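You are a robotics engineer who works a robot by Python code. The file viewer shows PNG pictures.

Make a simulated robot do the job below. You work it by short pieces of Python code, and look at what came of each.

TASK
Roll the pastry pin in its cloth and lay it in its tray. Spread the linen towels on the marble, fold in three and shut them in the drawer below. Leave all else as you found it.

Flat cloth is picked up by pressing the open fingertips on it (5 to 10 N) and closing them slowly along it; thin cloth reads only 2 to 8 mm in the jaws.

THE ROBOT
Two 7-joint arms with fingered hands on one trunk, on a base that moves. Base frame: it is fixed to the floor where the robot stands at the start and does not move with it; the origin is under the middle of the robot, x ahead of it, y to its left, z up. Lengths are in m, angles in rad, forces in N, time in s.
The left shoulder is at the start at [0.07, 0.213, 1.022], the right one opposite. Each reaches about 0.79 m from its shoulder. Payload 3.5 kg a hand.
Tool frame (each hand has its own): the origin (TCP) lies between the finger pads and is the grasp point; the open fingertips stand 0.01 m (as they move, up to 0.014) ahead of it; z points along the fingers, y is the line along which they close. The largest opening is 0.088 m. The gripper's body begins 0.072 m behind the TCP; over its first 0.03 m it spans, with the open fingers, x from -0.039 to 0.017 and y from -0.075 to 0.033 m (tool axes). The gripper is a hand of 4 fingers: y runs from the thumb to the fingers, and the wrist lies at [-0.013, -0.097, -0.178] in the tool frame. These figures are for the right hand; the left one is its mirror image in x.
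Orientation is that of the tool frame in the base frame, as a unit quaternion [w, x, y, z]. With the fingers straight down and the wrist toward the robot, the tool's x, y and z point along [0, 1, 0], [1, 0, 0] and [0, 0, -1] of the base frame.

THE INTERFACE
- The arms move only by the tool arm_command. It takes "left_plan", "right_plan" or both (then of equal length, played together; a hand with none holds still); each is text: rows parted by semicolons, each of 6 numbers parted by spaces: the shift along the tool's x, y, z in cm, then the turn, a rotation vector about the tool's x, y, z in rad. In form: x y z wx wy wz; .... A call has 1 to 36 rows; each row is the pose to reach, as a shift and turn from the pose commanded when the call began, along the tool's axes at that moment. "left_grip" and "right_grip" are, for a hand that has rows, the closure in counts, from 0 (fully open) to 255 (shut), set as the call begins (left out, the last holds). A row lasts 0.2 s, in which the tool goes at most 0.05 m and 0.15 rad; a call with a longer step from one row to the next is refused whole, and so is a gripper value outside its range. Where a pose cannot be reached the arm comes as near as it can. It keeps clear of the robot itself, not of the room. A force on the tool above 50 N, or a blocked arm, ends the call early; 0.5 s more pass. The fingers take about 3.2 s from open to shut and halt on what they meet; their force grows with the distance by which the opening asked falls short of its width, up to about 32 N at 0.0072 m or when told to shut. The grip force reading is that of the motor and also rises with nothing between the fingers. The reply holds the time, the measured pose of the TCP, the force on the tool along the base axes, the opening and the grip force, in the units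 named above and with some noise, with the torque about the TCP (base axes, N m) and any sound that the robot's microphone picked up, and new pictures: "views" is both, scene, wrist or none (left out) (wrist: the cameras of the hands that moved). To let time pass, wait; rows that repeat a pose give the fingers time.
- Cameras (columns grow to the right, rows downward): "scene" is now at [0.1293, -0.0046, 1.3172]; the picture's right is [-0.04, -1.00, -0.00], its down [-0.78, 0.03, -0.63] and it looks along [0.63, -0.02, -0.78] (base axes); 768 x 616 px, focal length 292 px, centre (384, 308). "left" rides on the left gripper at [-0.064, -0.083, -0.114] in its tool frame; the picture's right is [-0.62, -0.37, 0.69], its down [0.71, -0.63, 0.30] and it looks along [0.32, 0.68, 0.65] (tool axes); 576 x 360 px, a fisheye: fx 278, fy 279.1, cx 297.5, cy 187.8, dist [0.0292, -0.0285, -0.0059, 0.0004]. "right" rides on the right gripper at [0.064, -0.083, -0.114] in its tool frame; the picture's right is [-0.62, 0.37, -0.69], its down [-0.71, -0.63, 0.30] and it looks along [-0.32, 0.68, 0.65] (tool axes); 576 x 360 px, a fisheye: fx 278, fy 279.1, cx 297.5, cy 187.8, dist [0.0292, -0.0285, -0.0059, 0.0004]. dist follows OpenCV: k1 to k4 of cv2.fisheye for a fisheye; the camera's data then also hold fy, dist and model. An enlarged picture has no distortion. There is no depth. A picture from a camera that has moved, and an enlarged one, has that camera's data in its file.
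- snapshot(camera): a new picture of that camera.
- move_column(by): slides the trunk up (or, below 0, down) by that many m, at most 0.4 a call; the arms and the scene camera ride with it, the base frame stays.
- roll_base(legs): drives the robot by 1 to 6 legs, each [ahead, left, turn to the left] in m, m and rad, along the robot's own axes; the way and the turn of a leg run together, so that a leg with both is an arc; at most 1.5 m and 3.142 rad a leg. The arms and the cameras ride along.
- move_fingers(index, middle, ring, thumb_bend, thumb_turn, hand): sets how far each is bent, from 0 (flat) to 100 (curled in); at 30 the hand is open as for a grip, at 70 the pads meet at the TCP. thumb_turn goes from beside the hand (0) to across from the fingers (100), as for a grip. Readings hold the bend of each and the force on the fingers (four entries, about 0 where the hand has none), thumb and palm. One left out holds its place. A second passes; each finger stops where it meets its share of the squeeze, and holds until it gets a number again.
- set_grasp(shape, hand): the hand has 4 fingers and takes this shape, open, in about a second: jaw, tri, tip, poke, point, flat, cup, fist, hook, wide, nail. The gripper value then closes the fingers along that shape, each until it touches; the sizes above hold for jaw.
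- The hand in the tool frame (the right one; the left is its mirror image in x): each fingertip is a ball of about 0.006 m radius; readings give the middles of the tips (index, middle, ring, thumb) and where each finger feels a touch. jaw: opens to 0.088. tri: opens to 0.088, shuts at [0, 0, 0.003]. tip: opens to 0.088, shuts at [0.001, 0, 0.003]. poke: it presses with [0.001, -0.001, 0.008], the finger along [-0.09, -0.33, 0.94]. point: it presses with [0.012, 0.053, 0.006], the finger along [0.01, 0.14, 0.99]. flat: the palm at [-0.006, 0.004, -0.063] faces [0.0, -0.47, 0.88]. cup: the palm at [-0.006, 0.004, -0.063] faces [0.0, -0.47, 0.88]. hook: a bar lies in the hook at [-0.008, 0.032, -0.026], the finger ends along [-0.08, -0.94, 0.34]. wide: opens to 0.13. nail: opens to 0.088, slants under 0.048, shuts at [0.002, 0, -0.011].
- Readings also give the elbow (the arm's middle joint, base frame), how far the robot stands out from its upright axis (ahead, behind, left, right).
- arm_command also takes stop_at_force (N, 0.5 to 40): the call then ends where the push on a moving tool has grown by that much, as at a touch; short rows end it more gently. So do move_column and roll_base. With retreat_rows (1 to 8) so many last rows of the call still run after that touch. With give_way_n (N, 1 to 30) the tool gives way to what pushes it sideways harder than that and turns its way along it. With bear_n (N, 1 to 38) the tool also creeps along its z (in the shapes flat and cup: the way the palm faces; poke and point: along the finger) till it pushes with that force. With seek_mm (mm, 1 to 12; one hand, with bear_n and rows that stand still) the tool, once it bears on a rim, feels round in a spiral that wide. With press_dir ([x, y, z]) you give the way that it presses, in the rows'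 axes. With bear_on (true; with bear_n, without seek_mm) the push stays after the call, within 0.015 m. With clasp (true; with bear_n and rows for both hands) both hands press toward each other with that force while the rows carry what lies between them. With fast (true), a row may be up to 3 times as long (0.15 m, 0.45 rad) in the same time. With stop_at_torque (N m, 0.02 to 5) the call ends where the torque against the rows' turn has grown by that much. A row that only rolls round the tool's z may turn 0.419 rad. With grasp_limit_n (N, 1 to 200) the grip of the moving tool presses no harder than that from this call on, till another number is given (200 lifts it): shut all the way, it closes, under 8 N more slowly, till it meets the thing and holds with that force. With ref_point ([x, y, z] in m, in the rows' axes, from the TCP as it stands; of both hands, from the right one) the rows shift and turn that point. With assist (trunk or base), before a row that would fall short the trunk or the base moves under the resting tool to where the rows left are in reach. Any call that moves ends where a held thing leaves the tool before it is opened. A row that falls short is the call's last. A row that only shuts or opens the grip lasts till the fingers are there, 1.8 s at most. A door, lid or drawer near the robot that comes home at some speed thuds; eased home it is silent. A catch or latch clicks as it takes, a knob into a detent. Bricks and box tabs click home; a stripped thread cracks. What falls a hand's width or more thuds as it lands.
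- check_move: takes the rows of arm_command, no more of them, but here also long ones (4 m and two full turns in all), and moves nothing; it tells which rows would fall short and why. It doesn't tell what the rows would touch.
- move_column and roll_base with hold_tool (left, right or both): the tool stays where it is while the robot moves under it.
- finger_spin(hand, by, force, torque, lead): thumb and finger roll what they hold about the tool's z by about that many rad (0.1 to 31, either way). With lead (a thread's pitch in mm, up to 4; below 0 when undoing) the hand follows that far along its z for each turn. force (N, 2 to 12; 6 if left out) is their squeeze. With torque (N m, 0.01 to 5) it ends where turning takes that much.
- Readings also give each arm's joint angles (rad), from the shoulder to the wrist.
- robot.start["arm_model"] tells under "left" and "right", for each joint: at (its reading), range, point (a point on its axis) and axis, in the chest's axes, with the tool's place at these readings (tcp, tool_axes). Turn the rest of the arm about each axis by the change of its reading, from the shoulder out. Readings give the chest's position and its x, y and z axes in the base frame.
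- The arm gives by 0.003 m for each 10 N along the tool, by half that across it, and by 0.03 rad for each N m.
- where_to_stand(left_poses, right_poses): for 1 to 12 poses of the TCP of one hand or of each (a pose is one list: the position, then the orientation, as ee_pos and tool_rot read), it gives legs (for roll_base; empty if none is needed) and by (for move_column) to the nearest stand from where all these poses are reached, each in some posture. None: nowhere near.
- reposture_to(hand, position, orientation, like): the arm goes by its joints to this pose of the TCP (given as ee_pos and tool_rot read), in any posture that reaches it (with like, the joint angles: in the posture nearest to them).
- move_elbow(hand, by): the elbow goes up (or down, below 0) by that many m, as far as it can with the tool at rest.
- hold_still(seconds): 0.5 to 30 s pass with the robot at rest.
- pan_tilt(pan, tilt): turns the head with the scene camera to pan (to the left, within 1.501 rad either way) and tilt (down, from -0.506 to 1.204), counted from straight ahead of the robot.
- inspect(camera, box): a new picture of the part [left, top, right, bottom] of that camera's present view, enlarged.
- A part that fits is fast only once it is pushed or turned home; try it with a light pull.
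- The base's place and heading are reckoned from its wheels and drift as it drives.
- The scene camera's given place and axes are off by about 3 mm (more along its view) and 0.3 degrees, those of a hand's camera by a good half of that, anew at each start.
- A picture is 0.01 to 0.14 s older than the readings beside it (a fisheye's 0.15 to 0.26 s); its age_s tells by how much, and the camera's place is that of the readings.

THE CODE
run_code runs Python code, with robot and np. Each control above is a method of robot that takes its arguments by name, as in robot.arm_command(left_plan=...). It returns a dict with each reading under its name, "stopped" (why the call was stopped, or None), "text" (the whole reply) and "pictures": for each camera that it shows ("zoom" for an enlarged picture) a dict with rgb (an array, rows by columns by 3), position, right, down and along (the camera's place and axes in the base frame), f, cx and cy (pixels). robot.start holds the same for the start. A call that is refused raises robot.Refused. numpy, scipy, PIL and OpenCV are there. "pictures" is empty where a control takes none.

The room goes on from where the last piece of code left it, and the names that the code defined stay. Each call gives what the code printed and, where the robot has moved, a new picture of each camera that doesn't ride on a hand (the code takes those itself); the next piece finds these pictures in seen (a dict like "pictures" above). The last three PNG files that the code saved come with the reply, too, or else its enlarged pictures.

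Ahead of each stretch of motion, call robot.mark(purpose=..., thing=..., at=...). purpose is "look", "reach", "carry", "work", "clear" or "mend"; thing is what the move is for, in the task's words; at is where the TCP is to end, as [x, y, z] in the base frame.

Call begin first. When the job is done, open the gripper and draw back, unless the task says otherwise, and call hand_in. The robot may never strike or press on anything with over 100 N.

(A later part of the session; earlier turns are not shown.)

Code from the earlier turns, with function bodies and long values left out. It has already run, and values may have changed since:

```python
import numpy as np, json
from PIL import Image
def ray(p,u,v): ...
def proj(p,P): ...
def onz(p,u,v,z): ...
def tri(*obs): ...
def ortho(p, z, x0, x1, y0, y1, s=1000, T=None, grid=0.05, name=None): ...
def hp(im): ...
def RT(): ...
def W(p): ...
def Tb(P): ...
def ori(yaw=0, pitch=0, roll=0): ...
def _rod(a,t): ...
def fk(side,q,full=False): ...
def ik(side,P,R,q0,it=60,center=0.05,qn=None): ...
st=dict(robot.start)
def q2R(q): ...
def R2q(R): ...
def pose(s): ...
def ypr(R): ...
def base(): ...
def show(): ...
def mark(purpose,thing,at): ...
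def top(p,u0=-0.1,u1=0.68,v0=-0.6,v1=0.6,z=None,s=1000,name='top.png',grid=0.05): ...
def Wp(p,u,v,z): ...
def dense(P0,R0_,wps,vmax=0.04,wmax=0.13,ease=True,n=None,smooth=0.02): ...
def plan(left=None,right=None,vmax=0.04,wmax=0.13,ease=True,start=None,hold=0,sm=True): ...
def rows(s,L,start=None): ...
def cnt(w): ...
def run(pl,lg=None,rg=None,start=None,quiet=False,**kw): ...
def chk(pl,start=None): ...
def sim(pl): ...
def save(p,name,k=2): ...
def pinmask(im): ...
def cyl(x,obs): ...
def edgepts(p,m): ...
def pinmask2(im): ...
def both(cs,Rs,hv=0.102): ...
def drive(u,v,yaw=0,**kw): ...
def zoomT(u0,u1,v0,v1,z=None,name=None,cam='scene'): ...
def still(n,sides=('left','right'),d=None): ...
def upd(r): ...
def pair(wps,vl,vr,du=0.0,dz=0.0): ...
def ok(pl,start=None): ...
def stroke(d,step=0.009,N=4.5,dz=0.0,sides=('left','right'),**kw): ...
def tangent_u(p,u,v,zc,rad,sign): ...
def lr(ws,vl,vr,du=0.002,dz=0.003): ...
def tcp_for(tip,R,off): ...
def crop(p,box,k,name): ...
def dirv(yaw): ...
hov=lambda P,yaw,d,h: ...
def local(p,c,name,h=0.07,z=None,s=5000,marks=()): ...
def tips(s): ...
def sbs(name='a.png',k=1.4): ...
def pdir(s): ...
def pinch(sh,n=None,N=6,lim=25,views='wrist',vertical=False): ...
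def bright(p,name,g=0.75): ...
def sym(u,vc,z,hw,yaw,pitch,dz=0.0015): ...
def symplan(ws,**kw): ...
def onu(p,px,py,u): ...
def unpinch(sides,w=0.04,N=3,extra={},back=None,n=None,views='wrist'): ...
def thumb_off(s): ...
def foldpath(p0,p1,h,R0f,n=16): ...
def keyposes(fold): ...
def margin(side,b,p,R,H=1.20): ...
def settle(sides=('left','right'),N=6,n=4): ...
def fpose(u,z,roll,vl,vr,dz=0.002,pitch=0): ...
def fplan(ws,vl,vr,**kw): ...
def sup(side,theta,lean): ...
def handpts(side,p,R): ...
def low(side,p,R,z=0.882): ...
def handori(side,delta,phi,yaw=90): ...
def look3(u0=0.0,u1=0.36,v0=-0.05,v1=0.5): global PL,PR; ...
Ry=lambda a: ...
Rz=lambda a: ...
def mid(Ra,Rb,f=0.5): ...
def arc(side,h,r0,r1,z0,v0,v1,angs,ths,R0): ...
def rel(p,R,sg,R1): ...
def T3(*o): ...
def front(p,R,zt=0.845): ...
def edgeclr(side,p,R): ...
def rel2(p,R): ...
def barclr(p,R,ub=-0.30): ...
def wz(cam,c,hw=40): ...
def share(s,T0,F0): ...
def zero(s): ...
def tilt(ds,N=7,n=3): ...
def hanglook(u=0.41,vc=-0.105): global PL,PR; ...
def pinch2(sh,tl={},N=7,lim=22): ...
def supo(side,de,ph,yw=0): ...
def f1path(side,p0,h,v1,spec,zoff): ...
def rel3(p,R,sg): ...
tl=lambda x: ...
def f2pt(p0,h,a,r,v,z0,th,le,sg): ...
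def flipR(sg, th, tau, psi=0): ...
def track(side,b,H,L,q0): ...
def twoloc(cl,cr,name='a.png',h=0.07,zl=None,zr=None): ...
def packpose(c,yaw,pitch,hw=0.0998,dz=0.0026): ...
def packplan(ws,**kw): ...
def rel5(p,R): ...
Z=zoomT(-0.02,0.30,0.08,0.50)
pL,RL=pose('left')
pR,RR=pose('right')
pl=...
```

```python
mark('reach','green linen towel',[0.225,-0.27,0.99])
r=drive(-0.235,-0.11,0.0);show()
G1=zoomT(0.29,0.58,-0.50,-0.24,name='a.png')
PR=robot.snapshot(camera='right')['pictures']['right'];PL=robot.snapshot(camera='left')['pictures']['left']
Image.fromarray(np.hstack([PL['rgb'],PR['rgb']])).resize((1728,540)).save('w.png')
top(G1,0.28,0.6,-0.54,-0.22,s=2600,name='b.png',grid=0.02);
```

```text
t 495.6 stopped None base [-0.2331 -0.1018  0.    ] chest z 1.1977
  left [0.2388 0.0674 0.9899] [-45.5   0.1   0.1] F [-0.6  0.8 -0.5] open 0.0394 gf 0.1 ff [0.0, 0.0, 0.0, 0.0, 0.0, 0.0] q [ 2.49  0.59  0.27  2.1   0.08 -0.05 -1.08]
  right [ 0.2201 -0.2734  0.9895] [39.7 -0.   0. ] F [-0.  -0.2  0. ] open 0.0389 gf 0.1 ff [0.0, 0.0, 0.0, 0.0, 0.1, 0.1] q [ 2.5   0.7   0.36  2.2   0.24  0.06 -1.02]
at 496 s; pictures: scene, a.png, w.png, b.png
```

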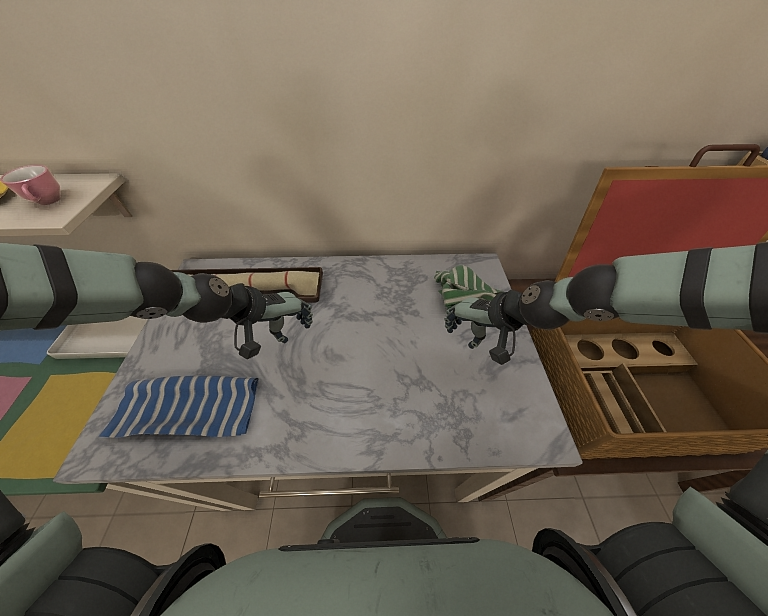

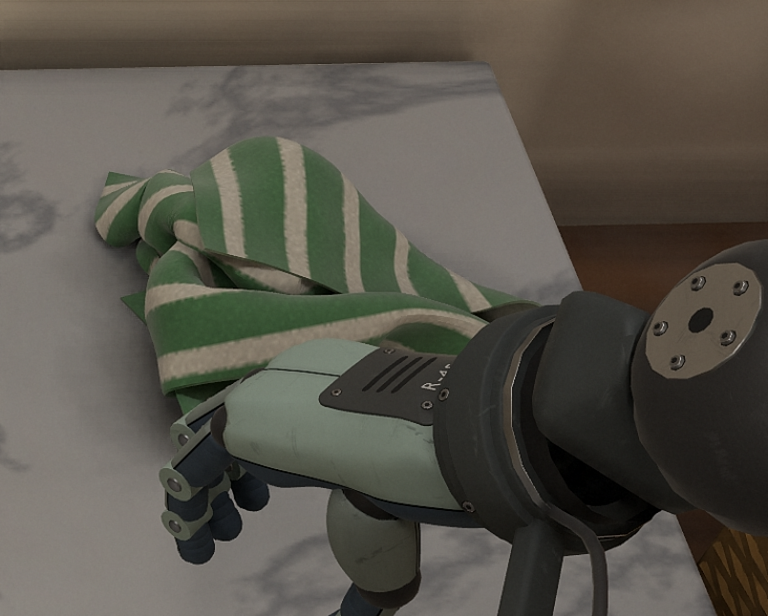

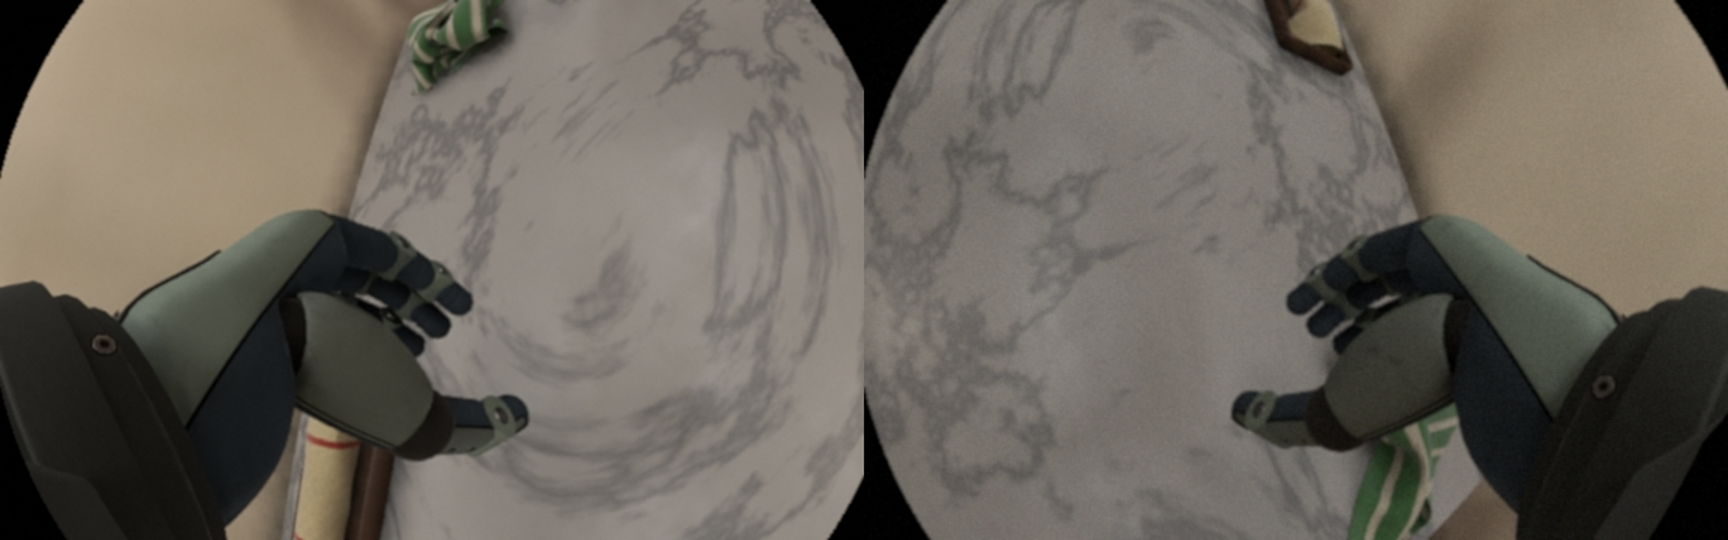

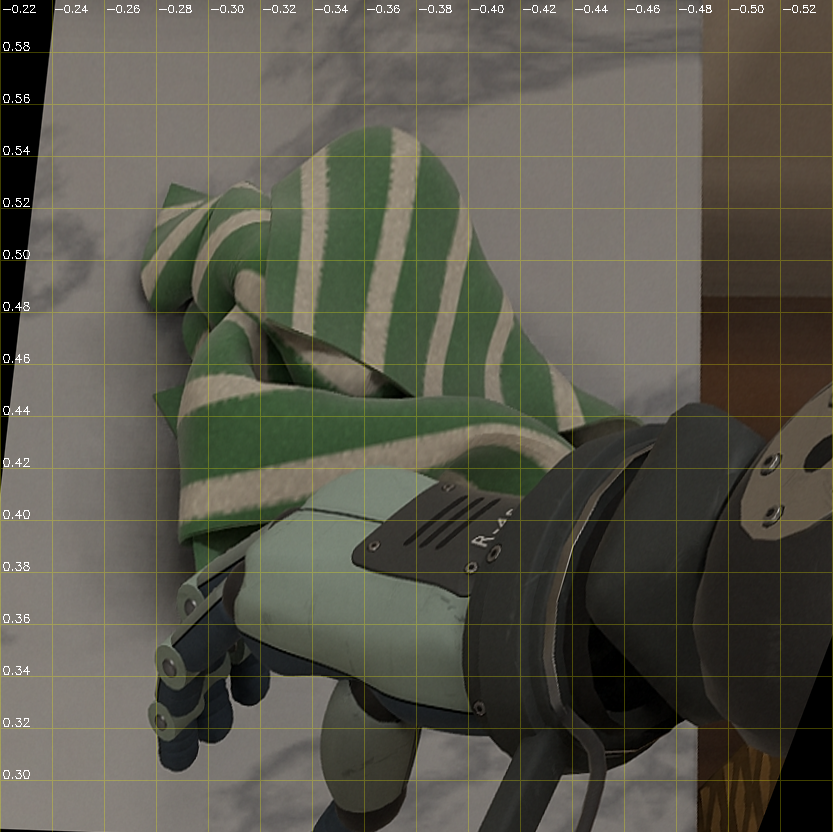

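```python
for b in [(-0.24,-0.16,-25),(-0.24,-0.14,-25),(-0.24,-0.14,-30),(-0.24,-0.18,-20),(-0.235,-0.11,-30)]:
    for yw in(-37,-50):
        m,q=margin('left',b,[0.366,-0.447,0.887],ori(yw,0));print(b,yw,round(m,2),None if q is None else q.round(2))
print({k:v for k,v in st.items() if 'stand' in k or 'out' in k})
a=wz('right',[0.36,-0.44,0.885],45);Image.fromarray(a['rgb']).save('a.png')
```

```text
(-0.24, -0.16, -25) -37 0.19 [ 1.72 -0.21  0.5   0.85  0.41 -0.16 -0.3 ]
(-0.24, -0.16, -25) -50 0.25 [ 1.72 -0.15  0.48  0.86  0.24 -0.23 -0.49]
(-0.24, -0.14, -25) -37 0.12 [ 1.65 -0.28  0.47  0.67  0.43 -0.25 -0.31]
(-0.24, -0.14, -25) -50 0.18 [ 1.66 -0.22  0.47  0.69  0.27 -0.3  -0.49]
(-0.24, -0.14, -30) -37 0.24 [ 1.75 -0.16  0.44  0.91  0.39 -0.15 -0.23]
(-0.24, -0.14, -30) -50 0.31 [ 1.75 -0.09  0.43  0.92  0.22 -0.2  -0.43]
(-0.24, -0.18, -20) -37 0.14 [ 1.69 -0.26  0.55  0.78  0.43 -0.19 -0.39]
(-0.24, -0.18, -20) -50 0.19 [ 1.69 -0.21  0.53  0.78  0.27 -0.26 -0.57]
(-0.235, -0.11, -30) -37 0.15 [ 1.66 -0.25  0.42  0.69  0.43 -0.26 -0.24]
(-0.235, -0.11, -30) -50 0.22 [ 1.67 -0.18  0.43  0.72  0.26 -0.29 -0.42]
{'stands out': [0.53, 0.26, 0.45, 0.47], "left joints allow a turn about the tool's z of": [2.793, -4.712], "right joints allow a turn about the tool's z of": [4.538, -2.793], 'left hand out of reach, approached as far as the arm can': 'row 5 (row 5: the arm would meet the other arm; short by 0.007 m and 0.0 rad)', 'right hand out of reach, approached as far as the arm can': 'row 10 (row 10: joint 1 at its end (1 is at the shoulder); short by 0.006 m and 0.0 rad)'}
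at 496 s; pictures: a.png
```

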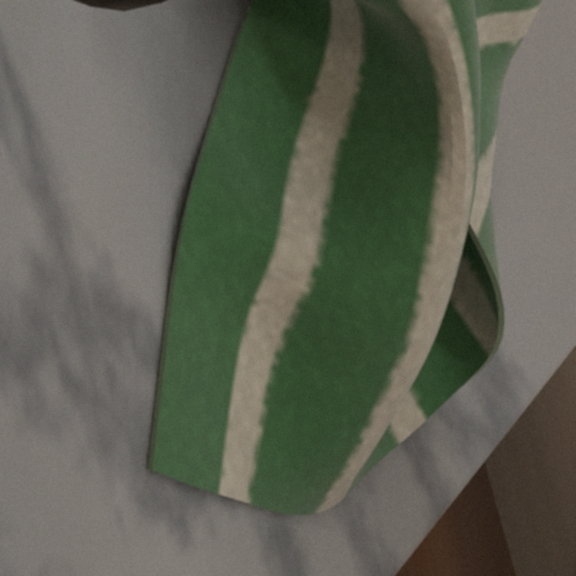

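```python
for px in [(150,467),(235,497),(322,513),(180,250),(410,432),(497,352)]: print(px,Wp(a,*px,0.881).round(4))
mark('reach','green linen towel',[0.27,-0.19,0.99])
r=drive(-0.24,-0.15,np.radians(-29));show()
G2=zoomT(0.29,0.58,-0.50,-0.24,name='a.png')
top(G2,0.28,0.6,-0.54,-0.22,s=2600,name='b.png',grid=0.02);
```

```text
(150, 467) [ 0.3285 -0.4242  0.881 ]
(235, 497) [ 0.3484 -0.4398  0.881 ]
(322, 513) [ 0.3717 -0.4552  0.881 ]
(180, 250) [ 0.3502 -0.3964  0.881 ]
(410, 432) [ 0.4066 -0.458   0.881 ]
(497, 352) [ 0.4472 -0.4612  0.881 ]
t 497.6 stopped None base [-0.2384 -0.1516 -0.505 ] chest z 1.1978
  left [ 0.256  -0.2353  0.9889] [-74.6  -0.    0. ] F [-0.3  0.7 -0.5] open 0.0394 gf 0.0 ff [0.0, 0.0, 0.0, 0.1, 0.0, 0.1] q [ 2.48  0.59  0.27  2.1   0.07 -0.06 -1.08]
  right [ 0.0737 -0.5238  0.9886] [10.6 -0.   0.2] F [-0.3 -0.4  0.1] open 0.0389 gf 0.0 ff [0.1, 0.0, 0.1, 0.0, 0.0, 0.0] q [ 2.49  0.7   0.36  2.2   0.24  0.06 -1.02]
at 498 s; pictures: scene, a.png, b.png
```

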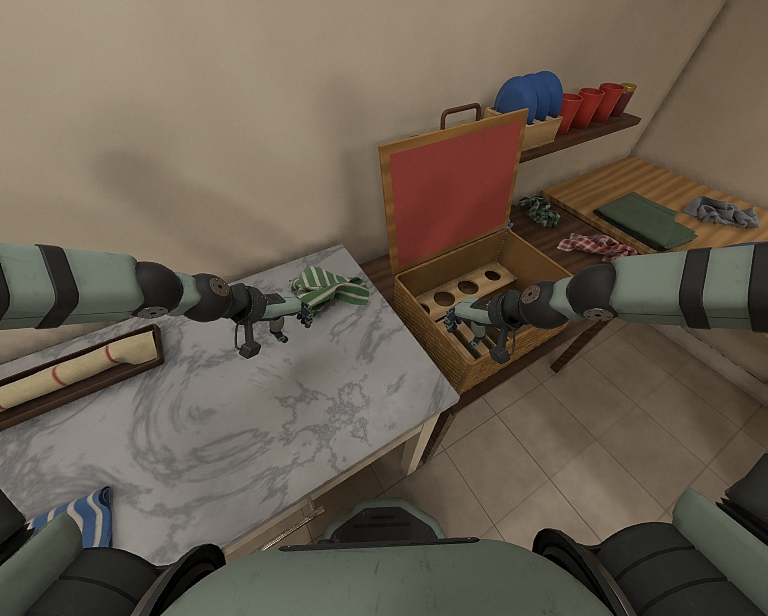

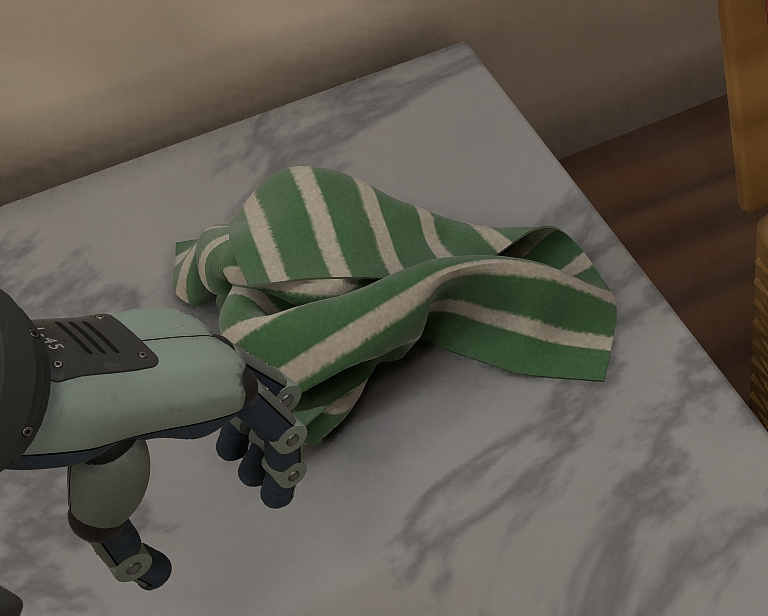

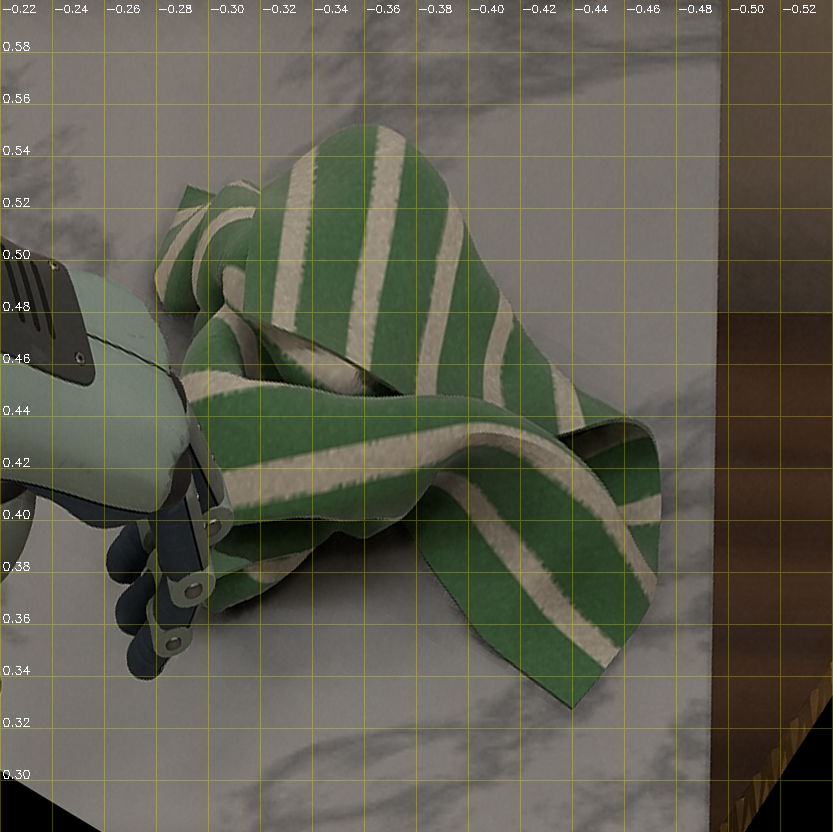

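```python
gA=np.array([0.364,-0.443,0.925])
pl=plan(left=[([0.30,-0.36,0.98],ori(-50,0)),([0.35,-0.432,0.95],ori(-35,0)),(gA,ori(-32,-0.3))],vmax=0.04)
if ok(pl):
    sim(pl);mark('reach','green linen towel',gA-[0,0,0.038]);run(pl,lg=0.032)
    PL=robot.snapshot(camera='left')['pictures']['left'];Image.fromarray(PL['rgb']).resize((1152,720)).save('w.png')
    local(PL,gA,'a.png',0.07,0.881,marks=tips('left'))
    zoomT(0.29,0.58,-0.50,-0.24,name='z.png')
```

```text
8 rows: every row is in reach
left maxerr 0.0 minmargin 0.36 q end [ 1.8  -0.04  0.77  0.98  0.68 -0.04 -0.4 ] elbow [ 0.165  -0.1697  1.2439]
t 499.8 stopped None base [-0.2384 -0.1516 -0.505 ] chest z 1.1977
  left [ 0.3632 -0.4446  0.926 ] [-32.1  -0.3   0.1] F [-0.3  0.6 -0.3] open 0.033 gf 0.1 ff [0.0, 0.0, 0.0, 0.1, 0.0, 0.0] q [ 1.89 -0.12  0.52  1.05  0.51 -0.13 -0.18]
  right [ 0.0723 -0.5251  0.9884] [10.6  0.1  0.2] F [-0.2 -0.1  0.2] open 0.0389 gf 0.1 ff [0.0, 0.0, 0.0, 0.1, 0.0, 0.0] q [ 2.5   0.7   0.36  2.2   0.24  0.06 -1.02]
at 500 s; pictures: scene, w.png, a.png, z.png
```

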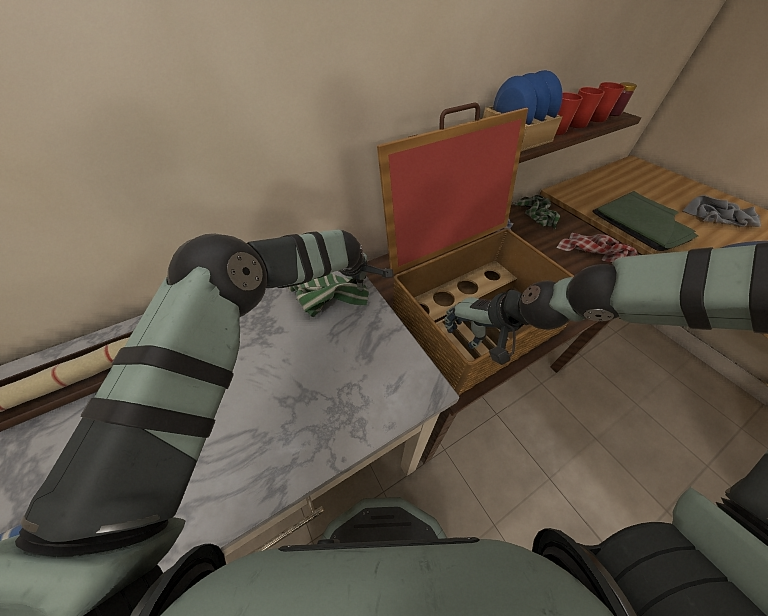

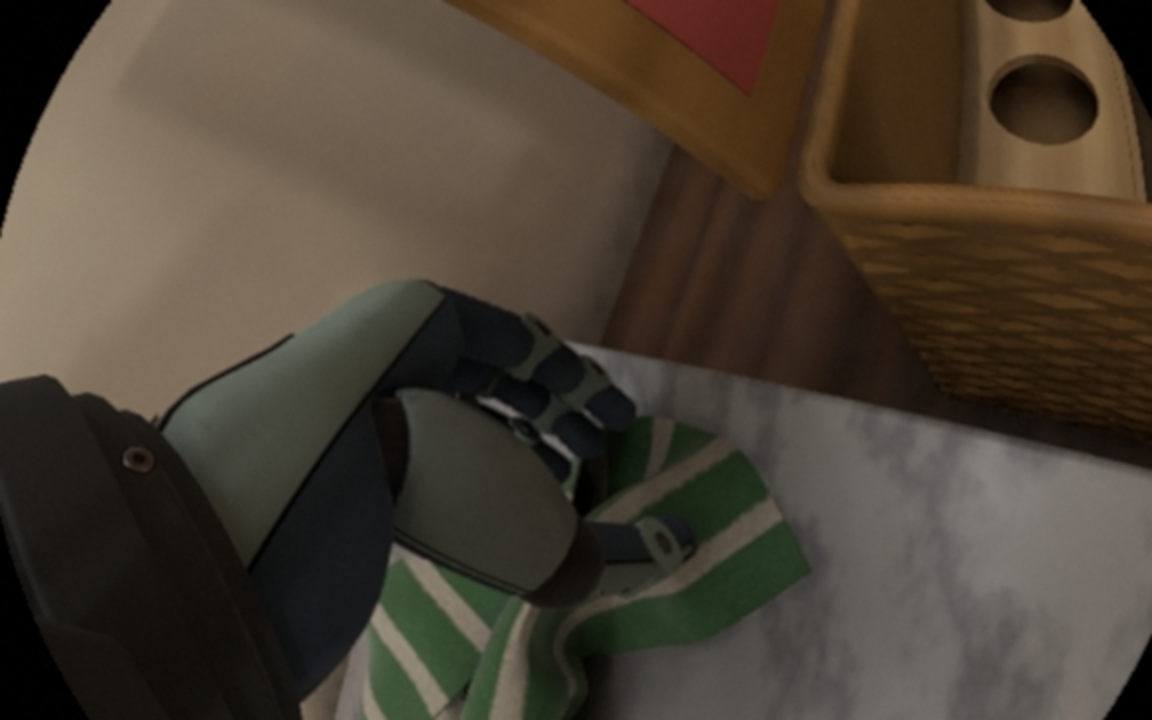

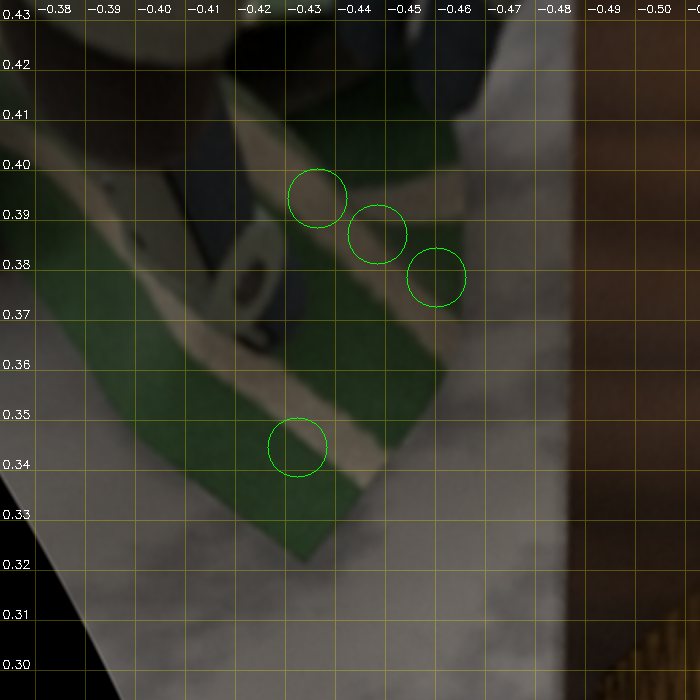

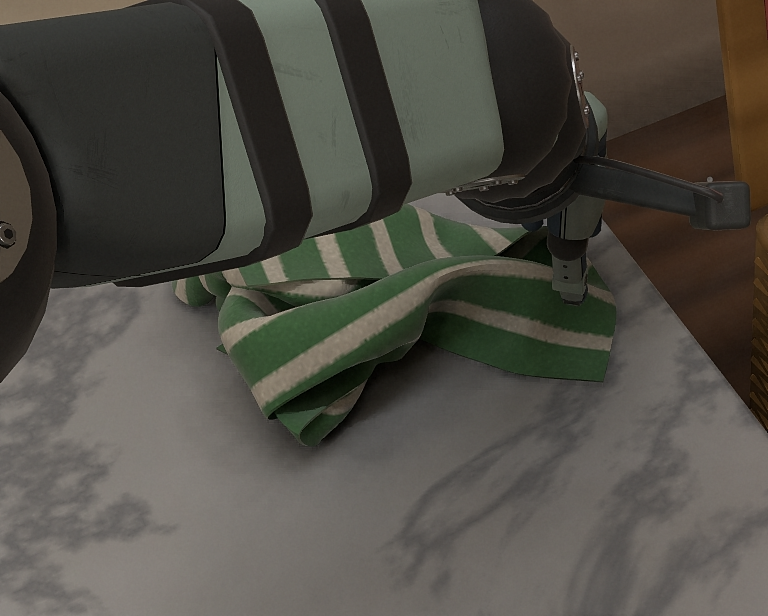

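```python
ZL=zero('left')
g=pose('left')[0]+[-0.004,0.008,0];g[2]=0.890
pl=plan(left=[(g+[0,0,0.018],ori(-33,-0.3)),(g,ori(-33,-0.3))],vmax=0.015)
mark('reach','green linen towel',g);run(pl,quiet=True);settle(('left',),N=7)
sl=share('left',*ZL);print(sl,tl(sl))
PL=robot.snapshot(camera='left')['pictures']['left'];a=wz('left',g,60);Image.fromarray(a['rgb']).save('a.png')
```

```text
t 502.4 stopped None base [-0.2384 -0.1516 -0.505 ] chest z 1.1979
  left [ 0.3599 -0.4373  0.8868] [-32.6  -0.1   0.1] F [-0.6  1.   8.4] open 0.0326 gf 0.0 ff [0.0, 0.0, 0.0, 0.0, 0.0, 0.0] q [ 1.81 -0.12  0.5   1.04  0.46 -0.06 -0.19]
  right [ 0.072  -0.5249  0.9884] [10.6  0.1  0.2] F [ 0.1 -0.1  0. ] open 0.0389 gf 0.2 ff [0.1, 0.0, 0.0, 0.0, 0.0, 0.1] q [ 2.49  0.7   0.36  2.2   0.24  0.06 -1.02]
{'F': 8.7, 'fingers': 0.8, 'thumb': 7.9, 'ty': -0.015, 'fy': -0.4} 0.6604597701149425
at 502 s; pictures: scene, a.png
```

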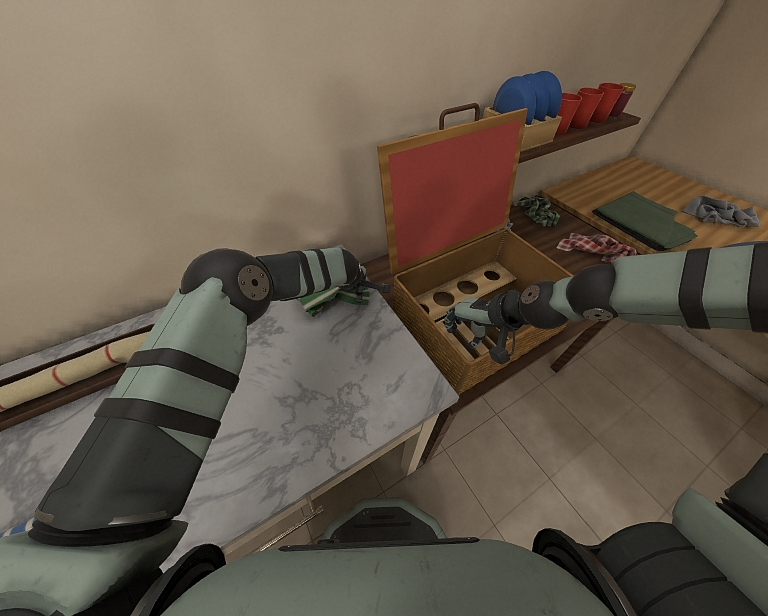

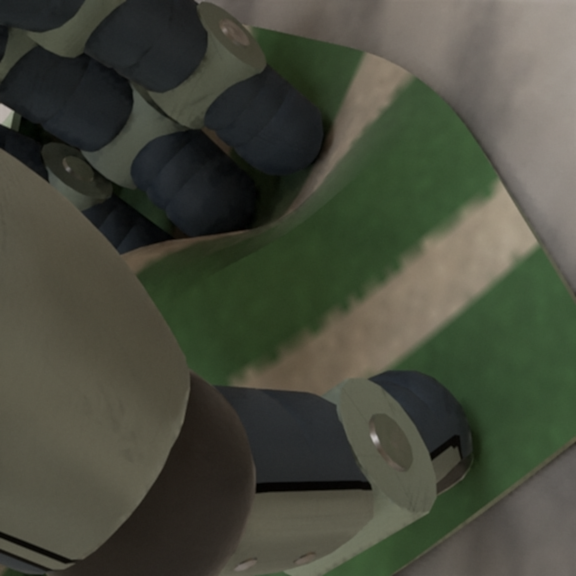

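```python
pinch2({'left':0.0155},{'left':0.8},N=7,lim=22)
p,R=pose('left')
pl=plan(left=[(p+[-0.004,0.004,0.025],R)],vmax=0.012)
mark('carry','green linen towel',pl['left'][-1][0]);run(pl)
PL=robot.snapshot(camera='left')['pictures']['left'];a=wz('left',pose('left')[0],70);Image.fromarray(a['rgb']).save('a.png')
```

```text
t 504.5 stopped None base [-0.2384 -0.1516 -0.505 ] chest z 1.1978
  left [ 0.3724 -0.4455  0.8872] [-33.2  -0.9   0.1] F [-1.1  0.6  7. ] open 0.0 gf 22.0 ff [0.0, 0.1, 0.0, 0.0, 0.0, 0.0] q [ 1.76 -0.14  0.48  0.9   0.45 -0.16 -0.22]
  right [ 0.0717 -0.5247  0.9886] [10.6  0.1  0.2] F [-0.4 -0.3  0. ] open 0.0389 gf 0.0 ff [0.1, 0.1, 0.1, 0.0, 0.0, 0.0] q [ 2.49  0.7   0.36  2.2   0.24  0.06 -1.02]
t 506.2 stopped None base [-0.2384 -0.1516 -0.505 ] chest z 1.1976
  left [ 0.368  -0.441   0.9075] [-33.2  -1.2   0.1] F [-0.3  0.6 -0.8] open 0.0 gf 21.9 ff [0.1, 0.0, 0.0, 0.0, 0.1, 0.0] q [ 1.84 -0.12  0.5   1.    0.47 -0.14 -0.21]
  right [ 0.0726 -0.5251  0.9883] [10.6  0.1  0.2] F [-0.  -0.2  0.4] open 0.0389 gf 0.1 ff [0.0, 0.0, 0.0, 0.0, 0.0, 0.0] q [ 2.5   0.7   0.36  2.2   0.24  0.06 -1.02]
  off left [-0.0003  0.0005 -0.0047]
at 506 s; pictures: scene, a.png
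```

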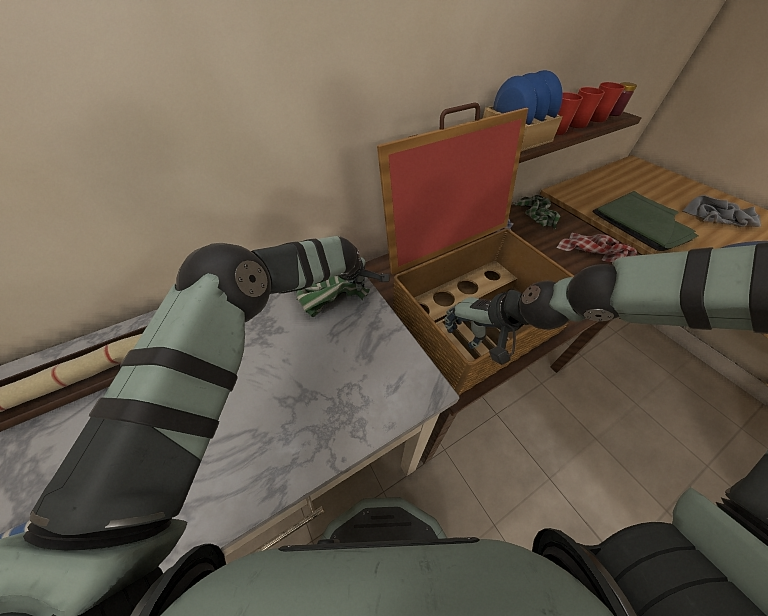

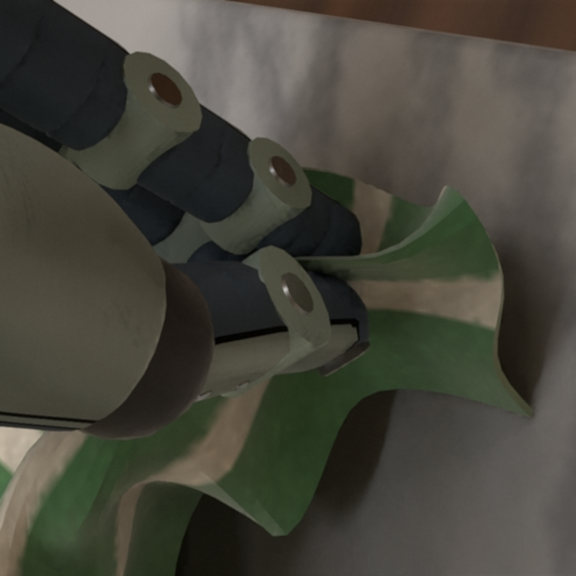

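```python
pl=plan(left=[([0.31,-0.42,0.92],ori(-45,0)),([0.22,-0.35,0.925],ori(-65,0)),([0.15,-0.24,0.925],ori(-80,0)),([0.12,-0.12,0.925],ori(-90,0))],vmax=0.035)
if ok(pl):
    sim(pl);mark('carry','green linen towel',pl['left'][-1][0]);run(pl)
    G3=zoomT(0.08,0.56,-0.50,-0.08,name='z.png')
    PL=robot.snapshot(camera='left')['pictures']['left'];PR=robot.snapshot(camera='right')['pictures']['right']
    Image.fromarray(np.hstack([PL['rgb'],PR['rgb']])).resize((1728,540)).save('w.png')
```

```text
14 rows: left hand would fall short: row 13, 14 (row 13: joint 4 at its end (1 is at the shoulder); short by 0.025 m and 0.035 rad; the last pose is in reach with the trunk moved by 0.05 m; with assist the robot looks for a place from which the rows are in reach)
at 506 s; pictures: scene
```

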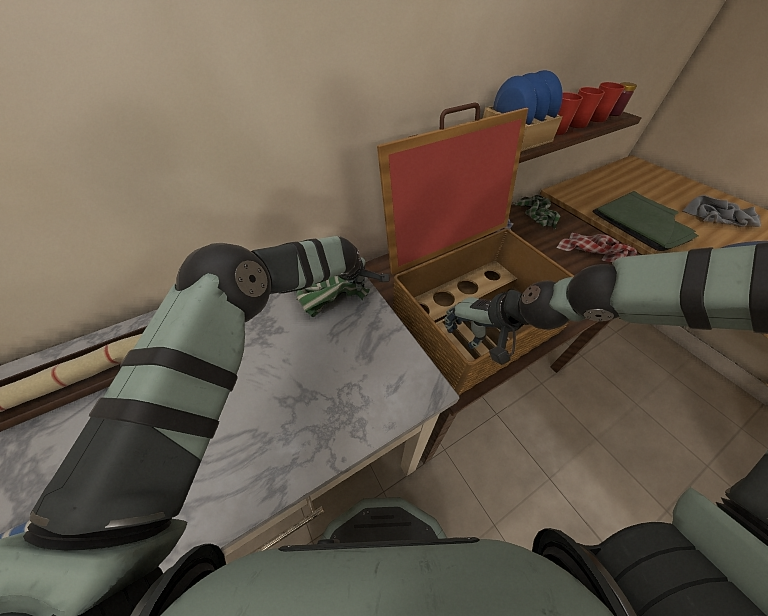

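```python
pl=plan(left=[([0.31,-0.425,0.92],ori(-48,0)),([0.22,-0.37,0.925],ori(-70,0)),([0.155,-0.28,0.925],ori(-95,0))],vmax=0.035)
if ok(pl):
    sim(pl);mark('carry','green linen towel',pl['left'][-1][0]);run(pl)
    G3=zoomT(0.08,0.56,-0.50,-0.16,name='z.png')
    PL=robot.snapshot(camera='left')['pictures']['left'];PR=robot.snapshot(camera='right')['pictures']['right']
    Image.fromarray(np.hstack([PL['rgb'],PR['rgb']])).resize((1728,540)).save('w.png')
```

```text
10 rows: every row is in reach
left maxerr 0.0 minmargin 0.34 q end [ 2.16  0.57  0.55  2.18  0.13  0.08 -1.35] elbow [0.1956 0.0148 1.3192]
t 509.3 stopped None base [-0.2384 -0.1516 -0.505 ] chest z 1.1973
  left [ 0.1552 -0.2804  0.9244] [-94.7   0.2  -0.2] F [-0.3  0.6 -0.6] open 0.0 gf 21.8 ff [0.1, 0.0, 0.1, 0.0, 0.1, 0.1] q [ 2.28  0.33  0.28  2.18 -0.19  0.09 -1.26]
  right [ 0.0728 -0.5247  0.9884] [10.6  0.1  0.2] F [-0.5 -0.  -0.2] open 0.0389 gf 0.0 ff [0.0, 0.0, 0.0, 0.1, 0.0, 0.0] q [ 2.5   0.7   0.36  2.2   0.24  0.06 -1.02]
at 509 s; pictures: scene, z.png, w.png
```

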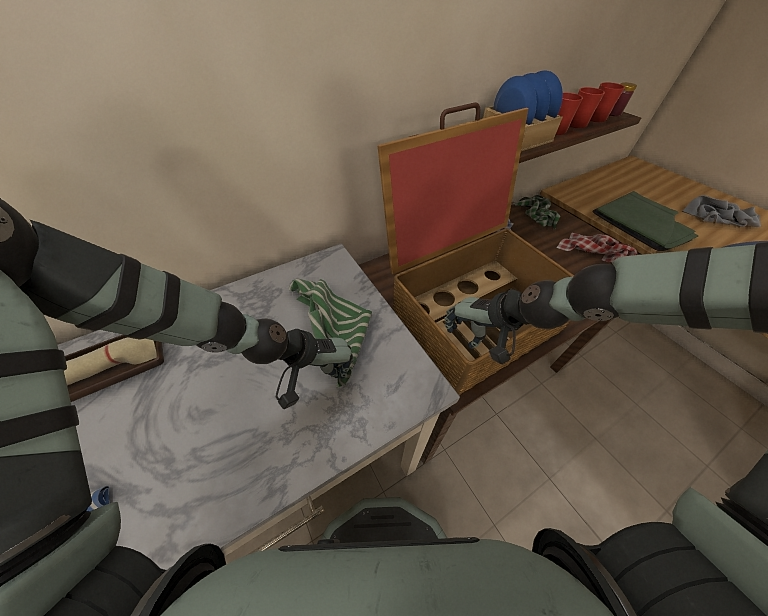

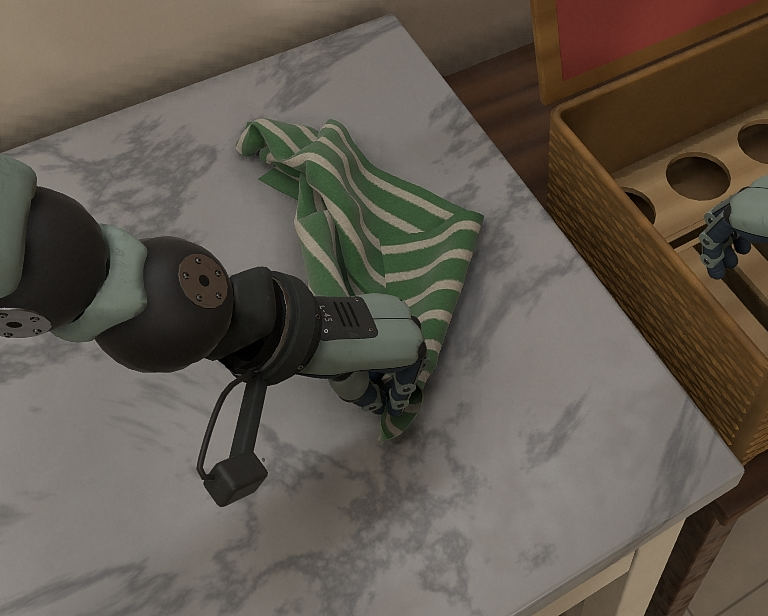

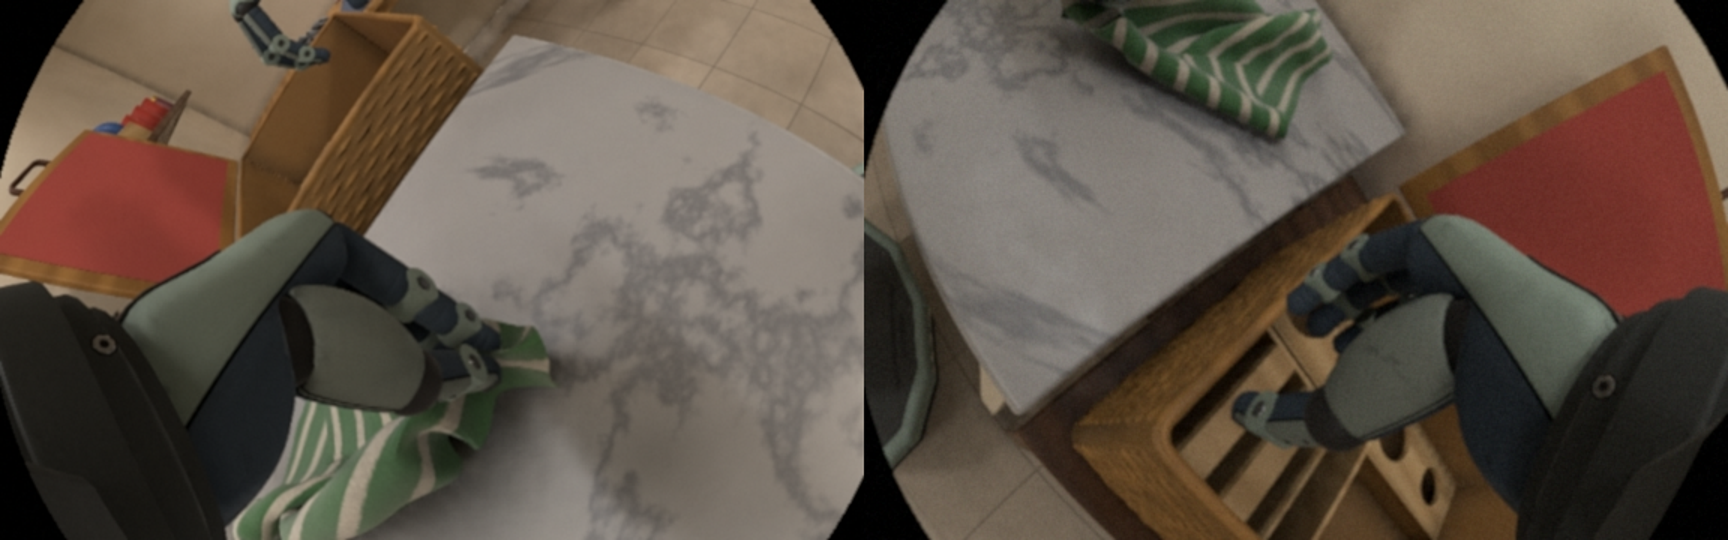

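```python
G4=zoomT(0.18,0.42,-0.46,-0.27,name='z.png')
top(G4,0.16,0.44,-0.50,-0.22,z=0.885,s=3000,name='b.png',grid=0.02)
a=wz('right',[0.30,-0.37,0.89],55);Image.fromarray(a['rgb']).save('a.png')
```

```text
at 509 s; pictures: z.png, b.png, a.png
```

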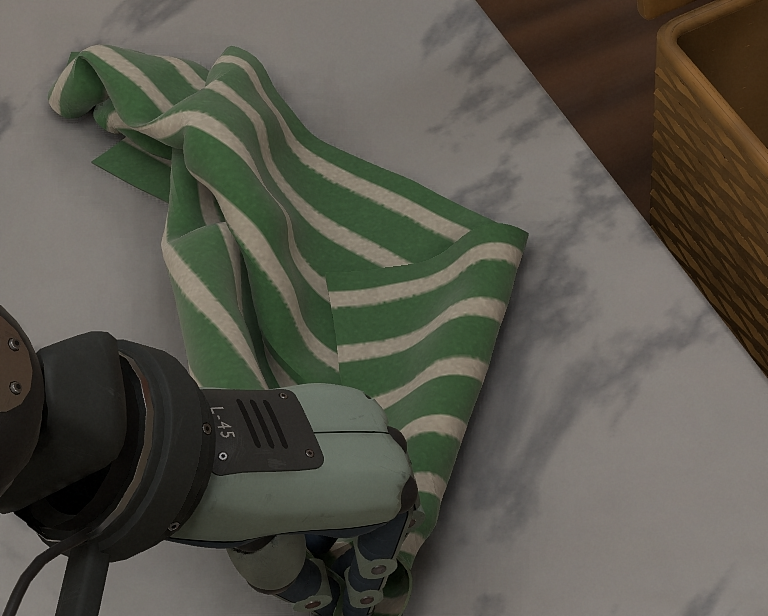

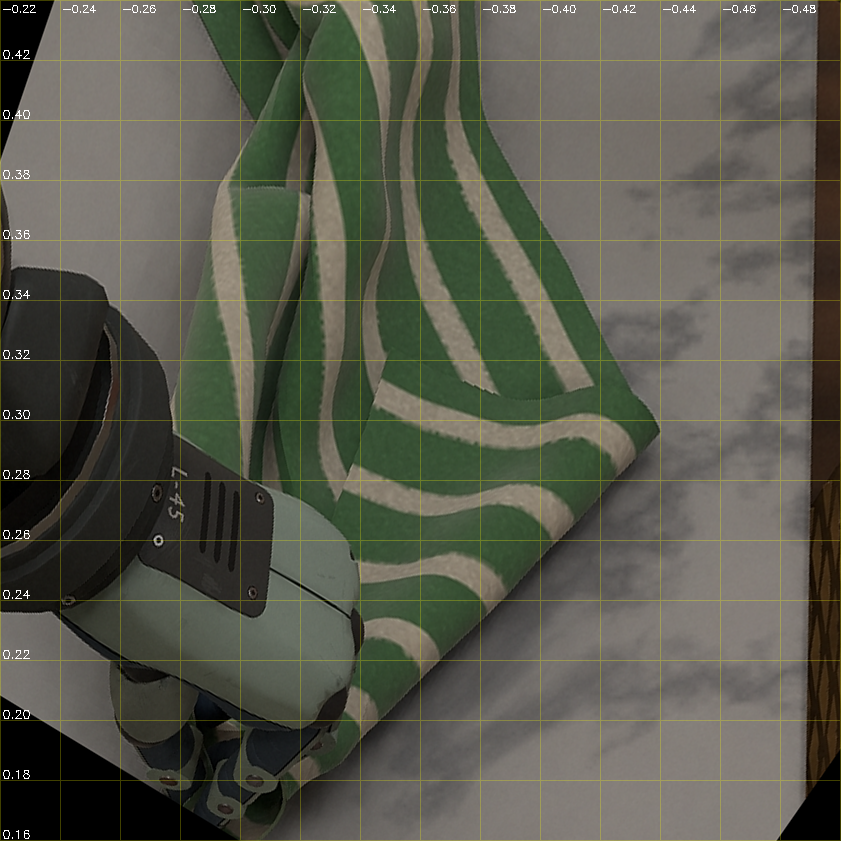

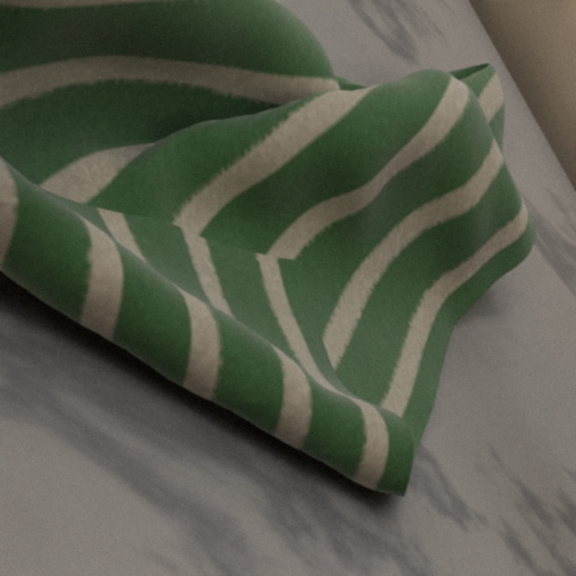

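```python
pl=plan(left=[([0.19,-0.31,1.0],ori(-90,10)),([0.25,-0.345,1.15],ori(-82,30)),([0.29,-0.36,1.295],ori(-77,50))],vmax=0.04)
if ok(pl):
    sim(pl);mark('carry','green linen towel',pl['left'][-1][0]);run(pl)
    S=robot.snapshot(camera='scene')['pictures']['scene'];uv=proj(S,W([[0.29+a,-0.36+b,z] for a in(-0.1,0.12) for b in(-0.15,0.15) for z in(0.86,1.33)]))
    q=robot.inspect(camera='scene',box=[int(uv[:,0].min()),max(0,int(uv[:,1].min())),int(uv[:,0].max()),int(uv[:,1].max())])['pictures']['zoom'];Image.fromarray(q['rgb']).save('z.png')
    PL=robot.snapshot(camera='left')['pictures']['left'];PR=robot.snapshot(camera='right')['pictures']['right']
    Image.fromarray(np.hstack([PL['rgb'],PR['rgb']])).resize((1728,540)).save('w.png')
```

```text
12 rows: every row is in reach
left maxerr 0.0 minmargin 0.35 q end [ 2.28  0.94  1.16  1.88  0.1  -0.02 -1.14] elbow [0.1705 0.1174 1.3151]
t 512.9 stopped None base [-0.2384 -0.1516 -0.505 ] chest z 1.1978
  left [ 0.2876 -0.3594  1.2958] [-77.   50.3   0.4] F [-0.6  0.7 -1.1] open 0.0 gf 22.1 ff [0.0, 0.0, 0.0, 0.0, 0.1, 0.0] q [ 2.69  0.69  0.47  1.89 -0.39  0.02 -0.91]
  right [ 0.0729 -0.5243  0.9885] [10.6  0.1  0.2] F [-0.2 -0.1 -0.1] open 0.0389 gf 0.1 ff [0.0, 0.1, 0.1, 0.0, 0.1, 0.1] q [ 2.49  0.7   0.36  2.2   0.24  0.06 -1.02]
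at 513 s; pictures: scene, z.png, w.png
```

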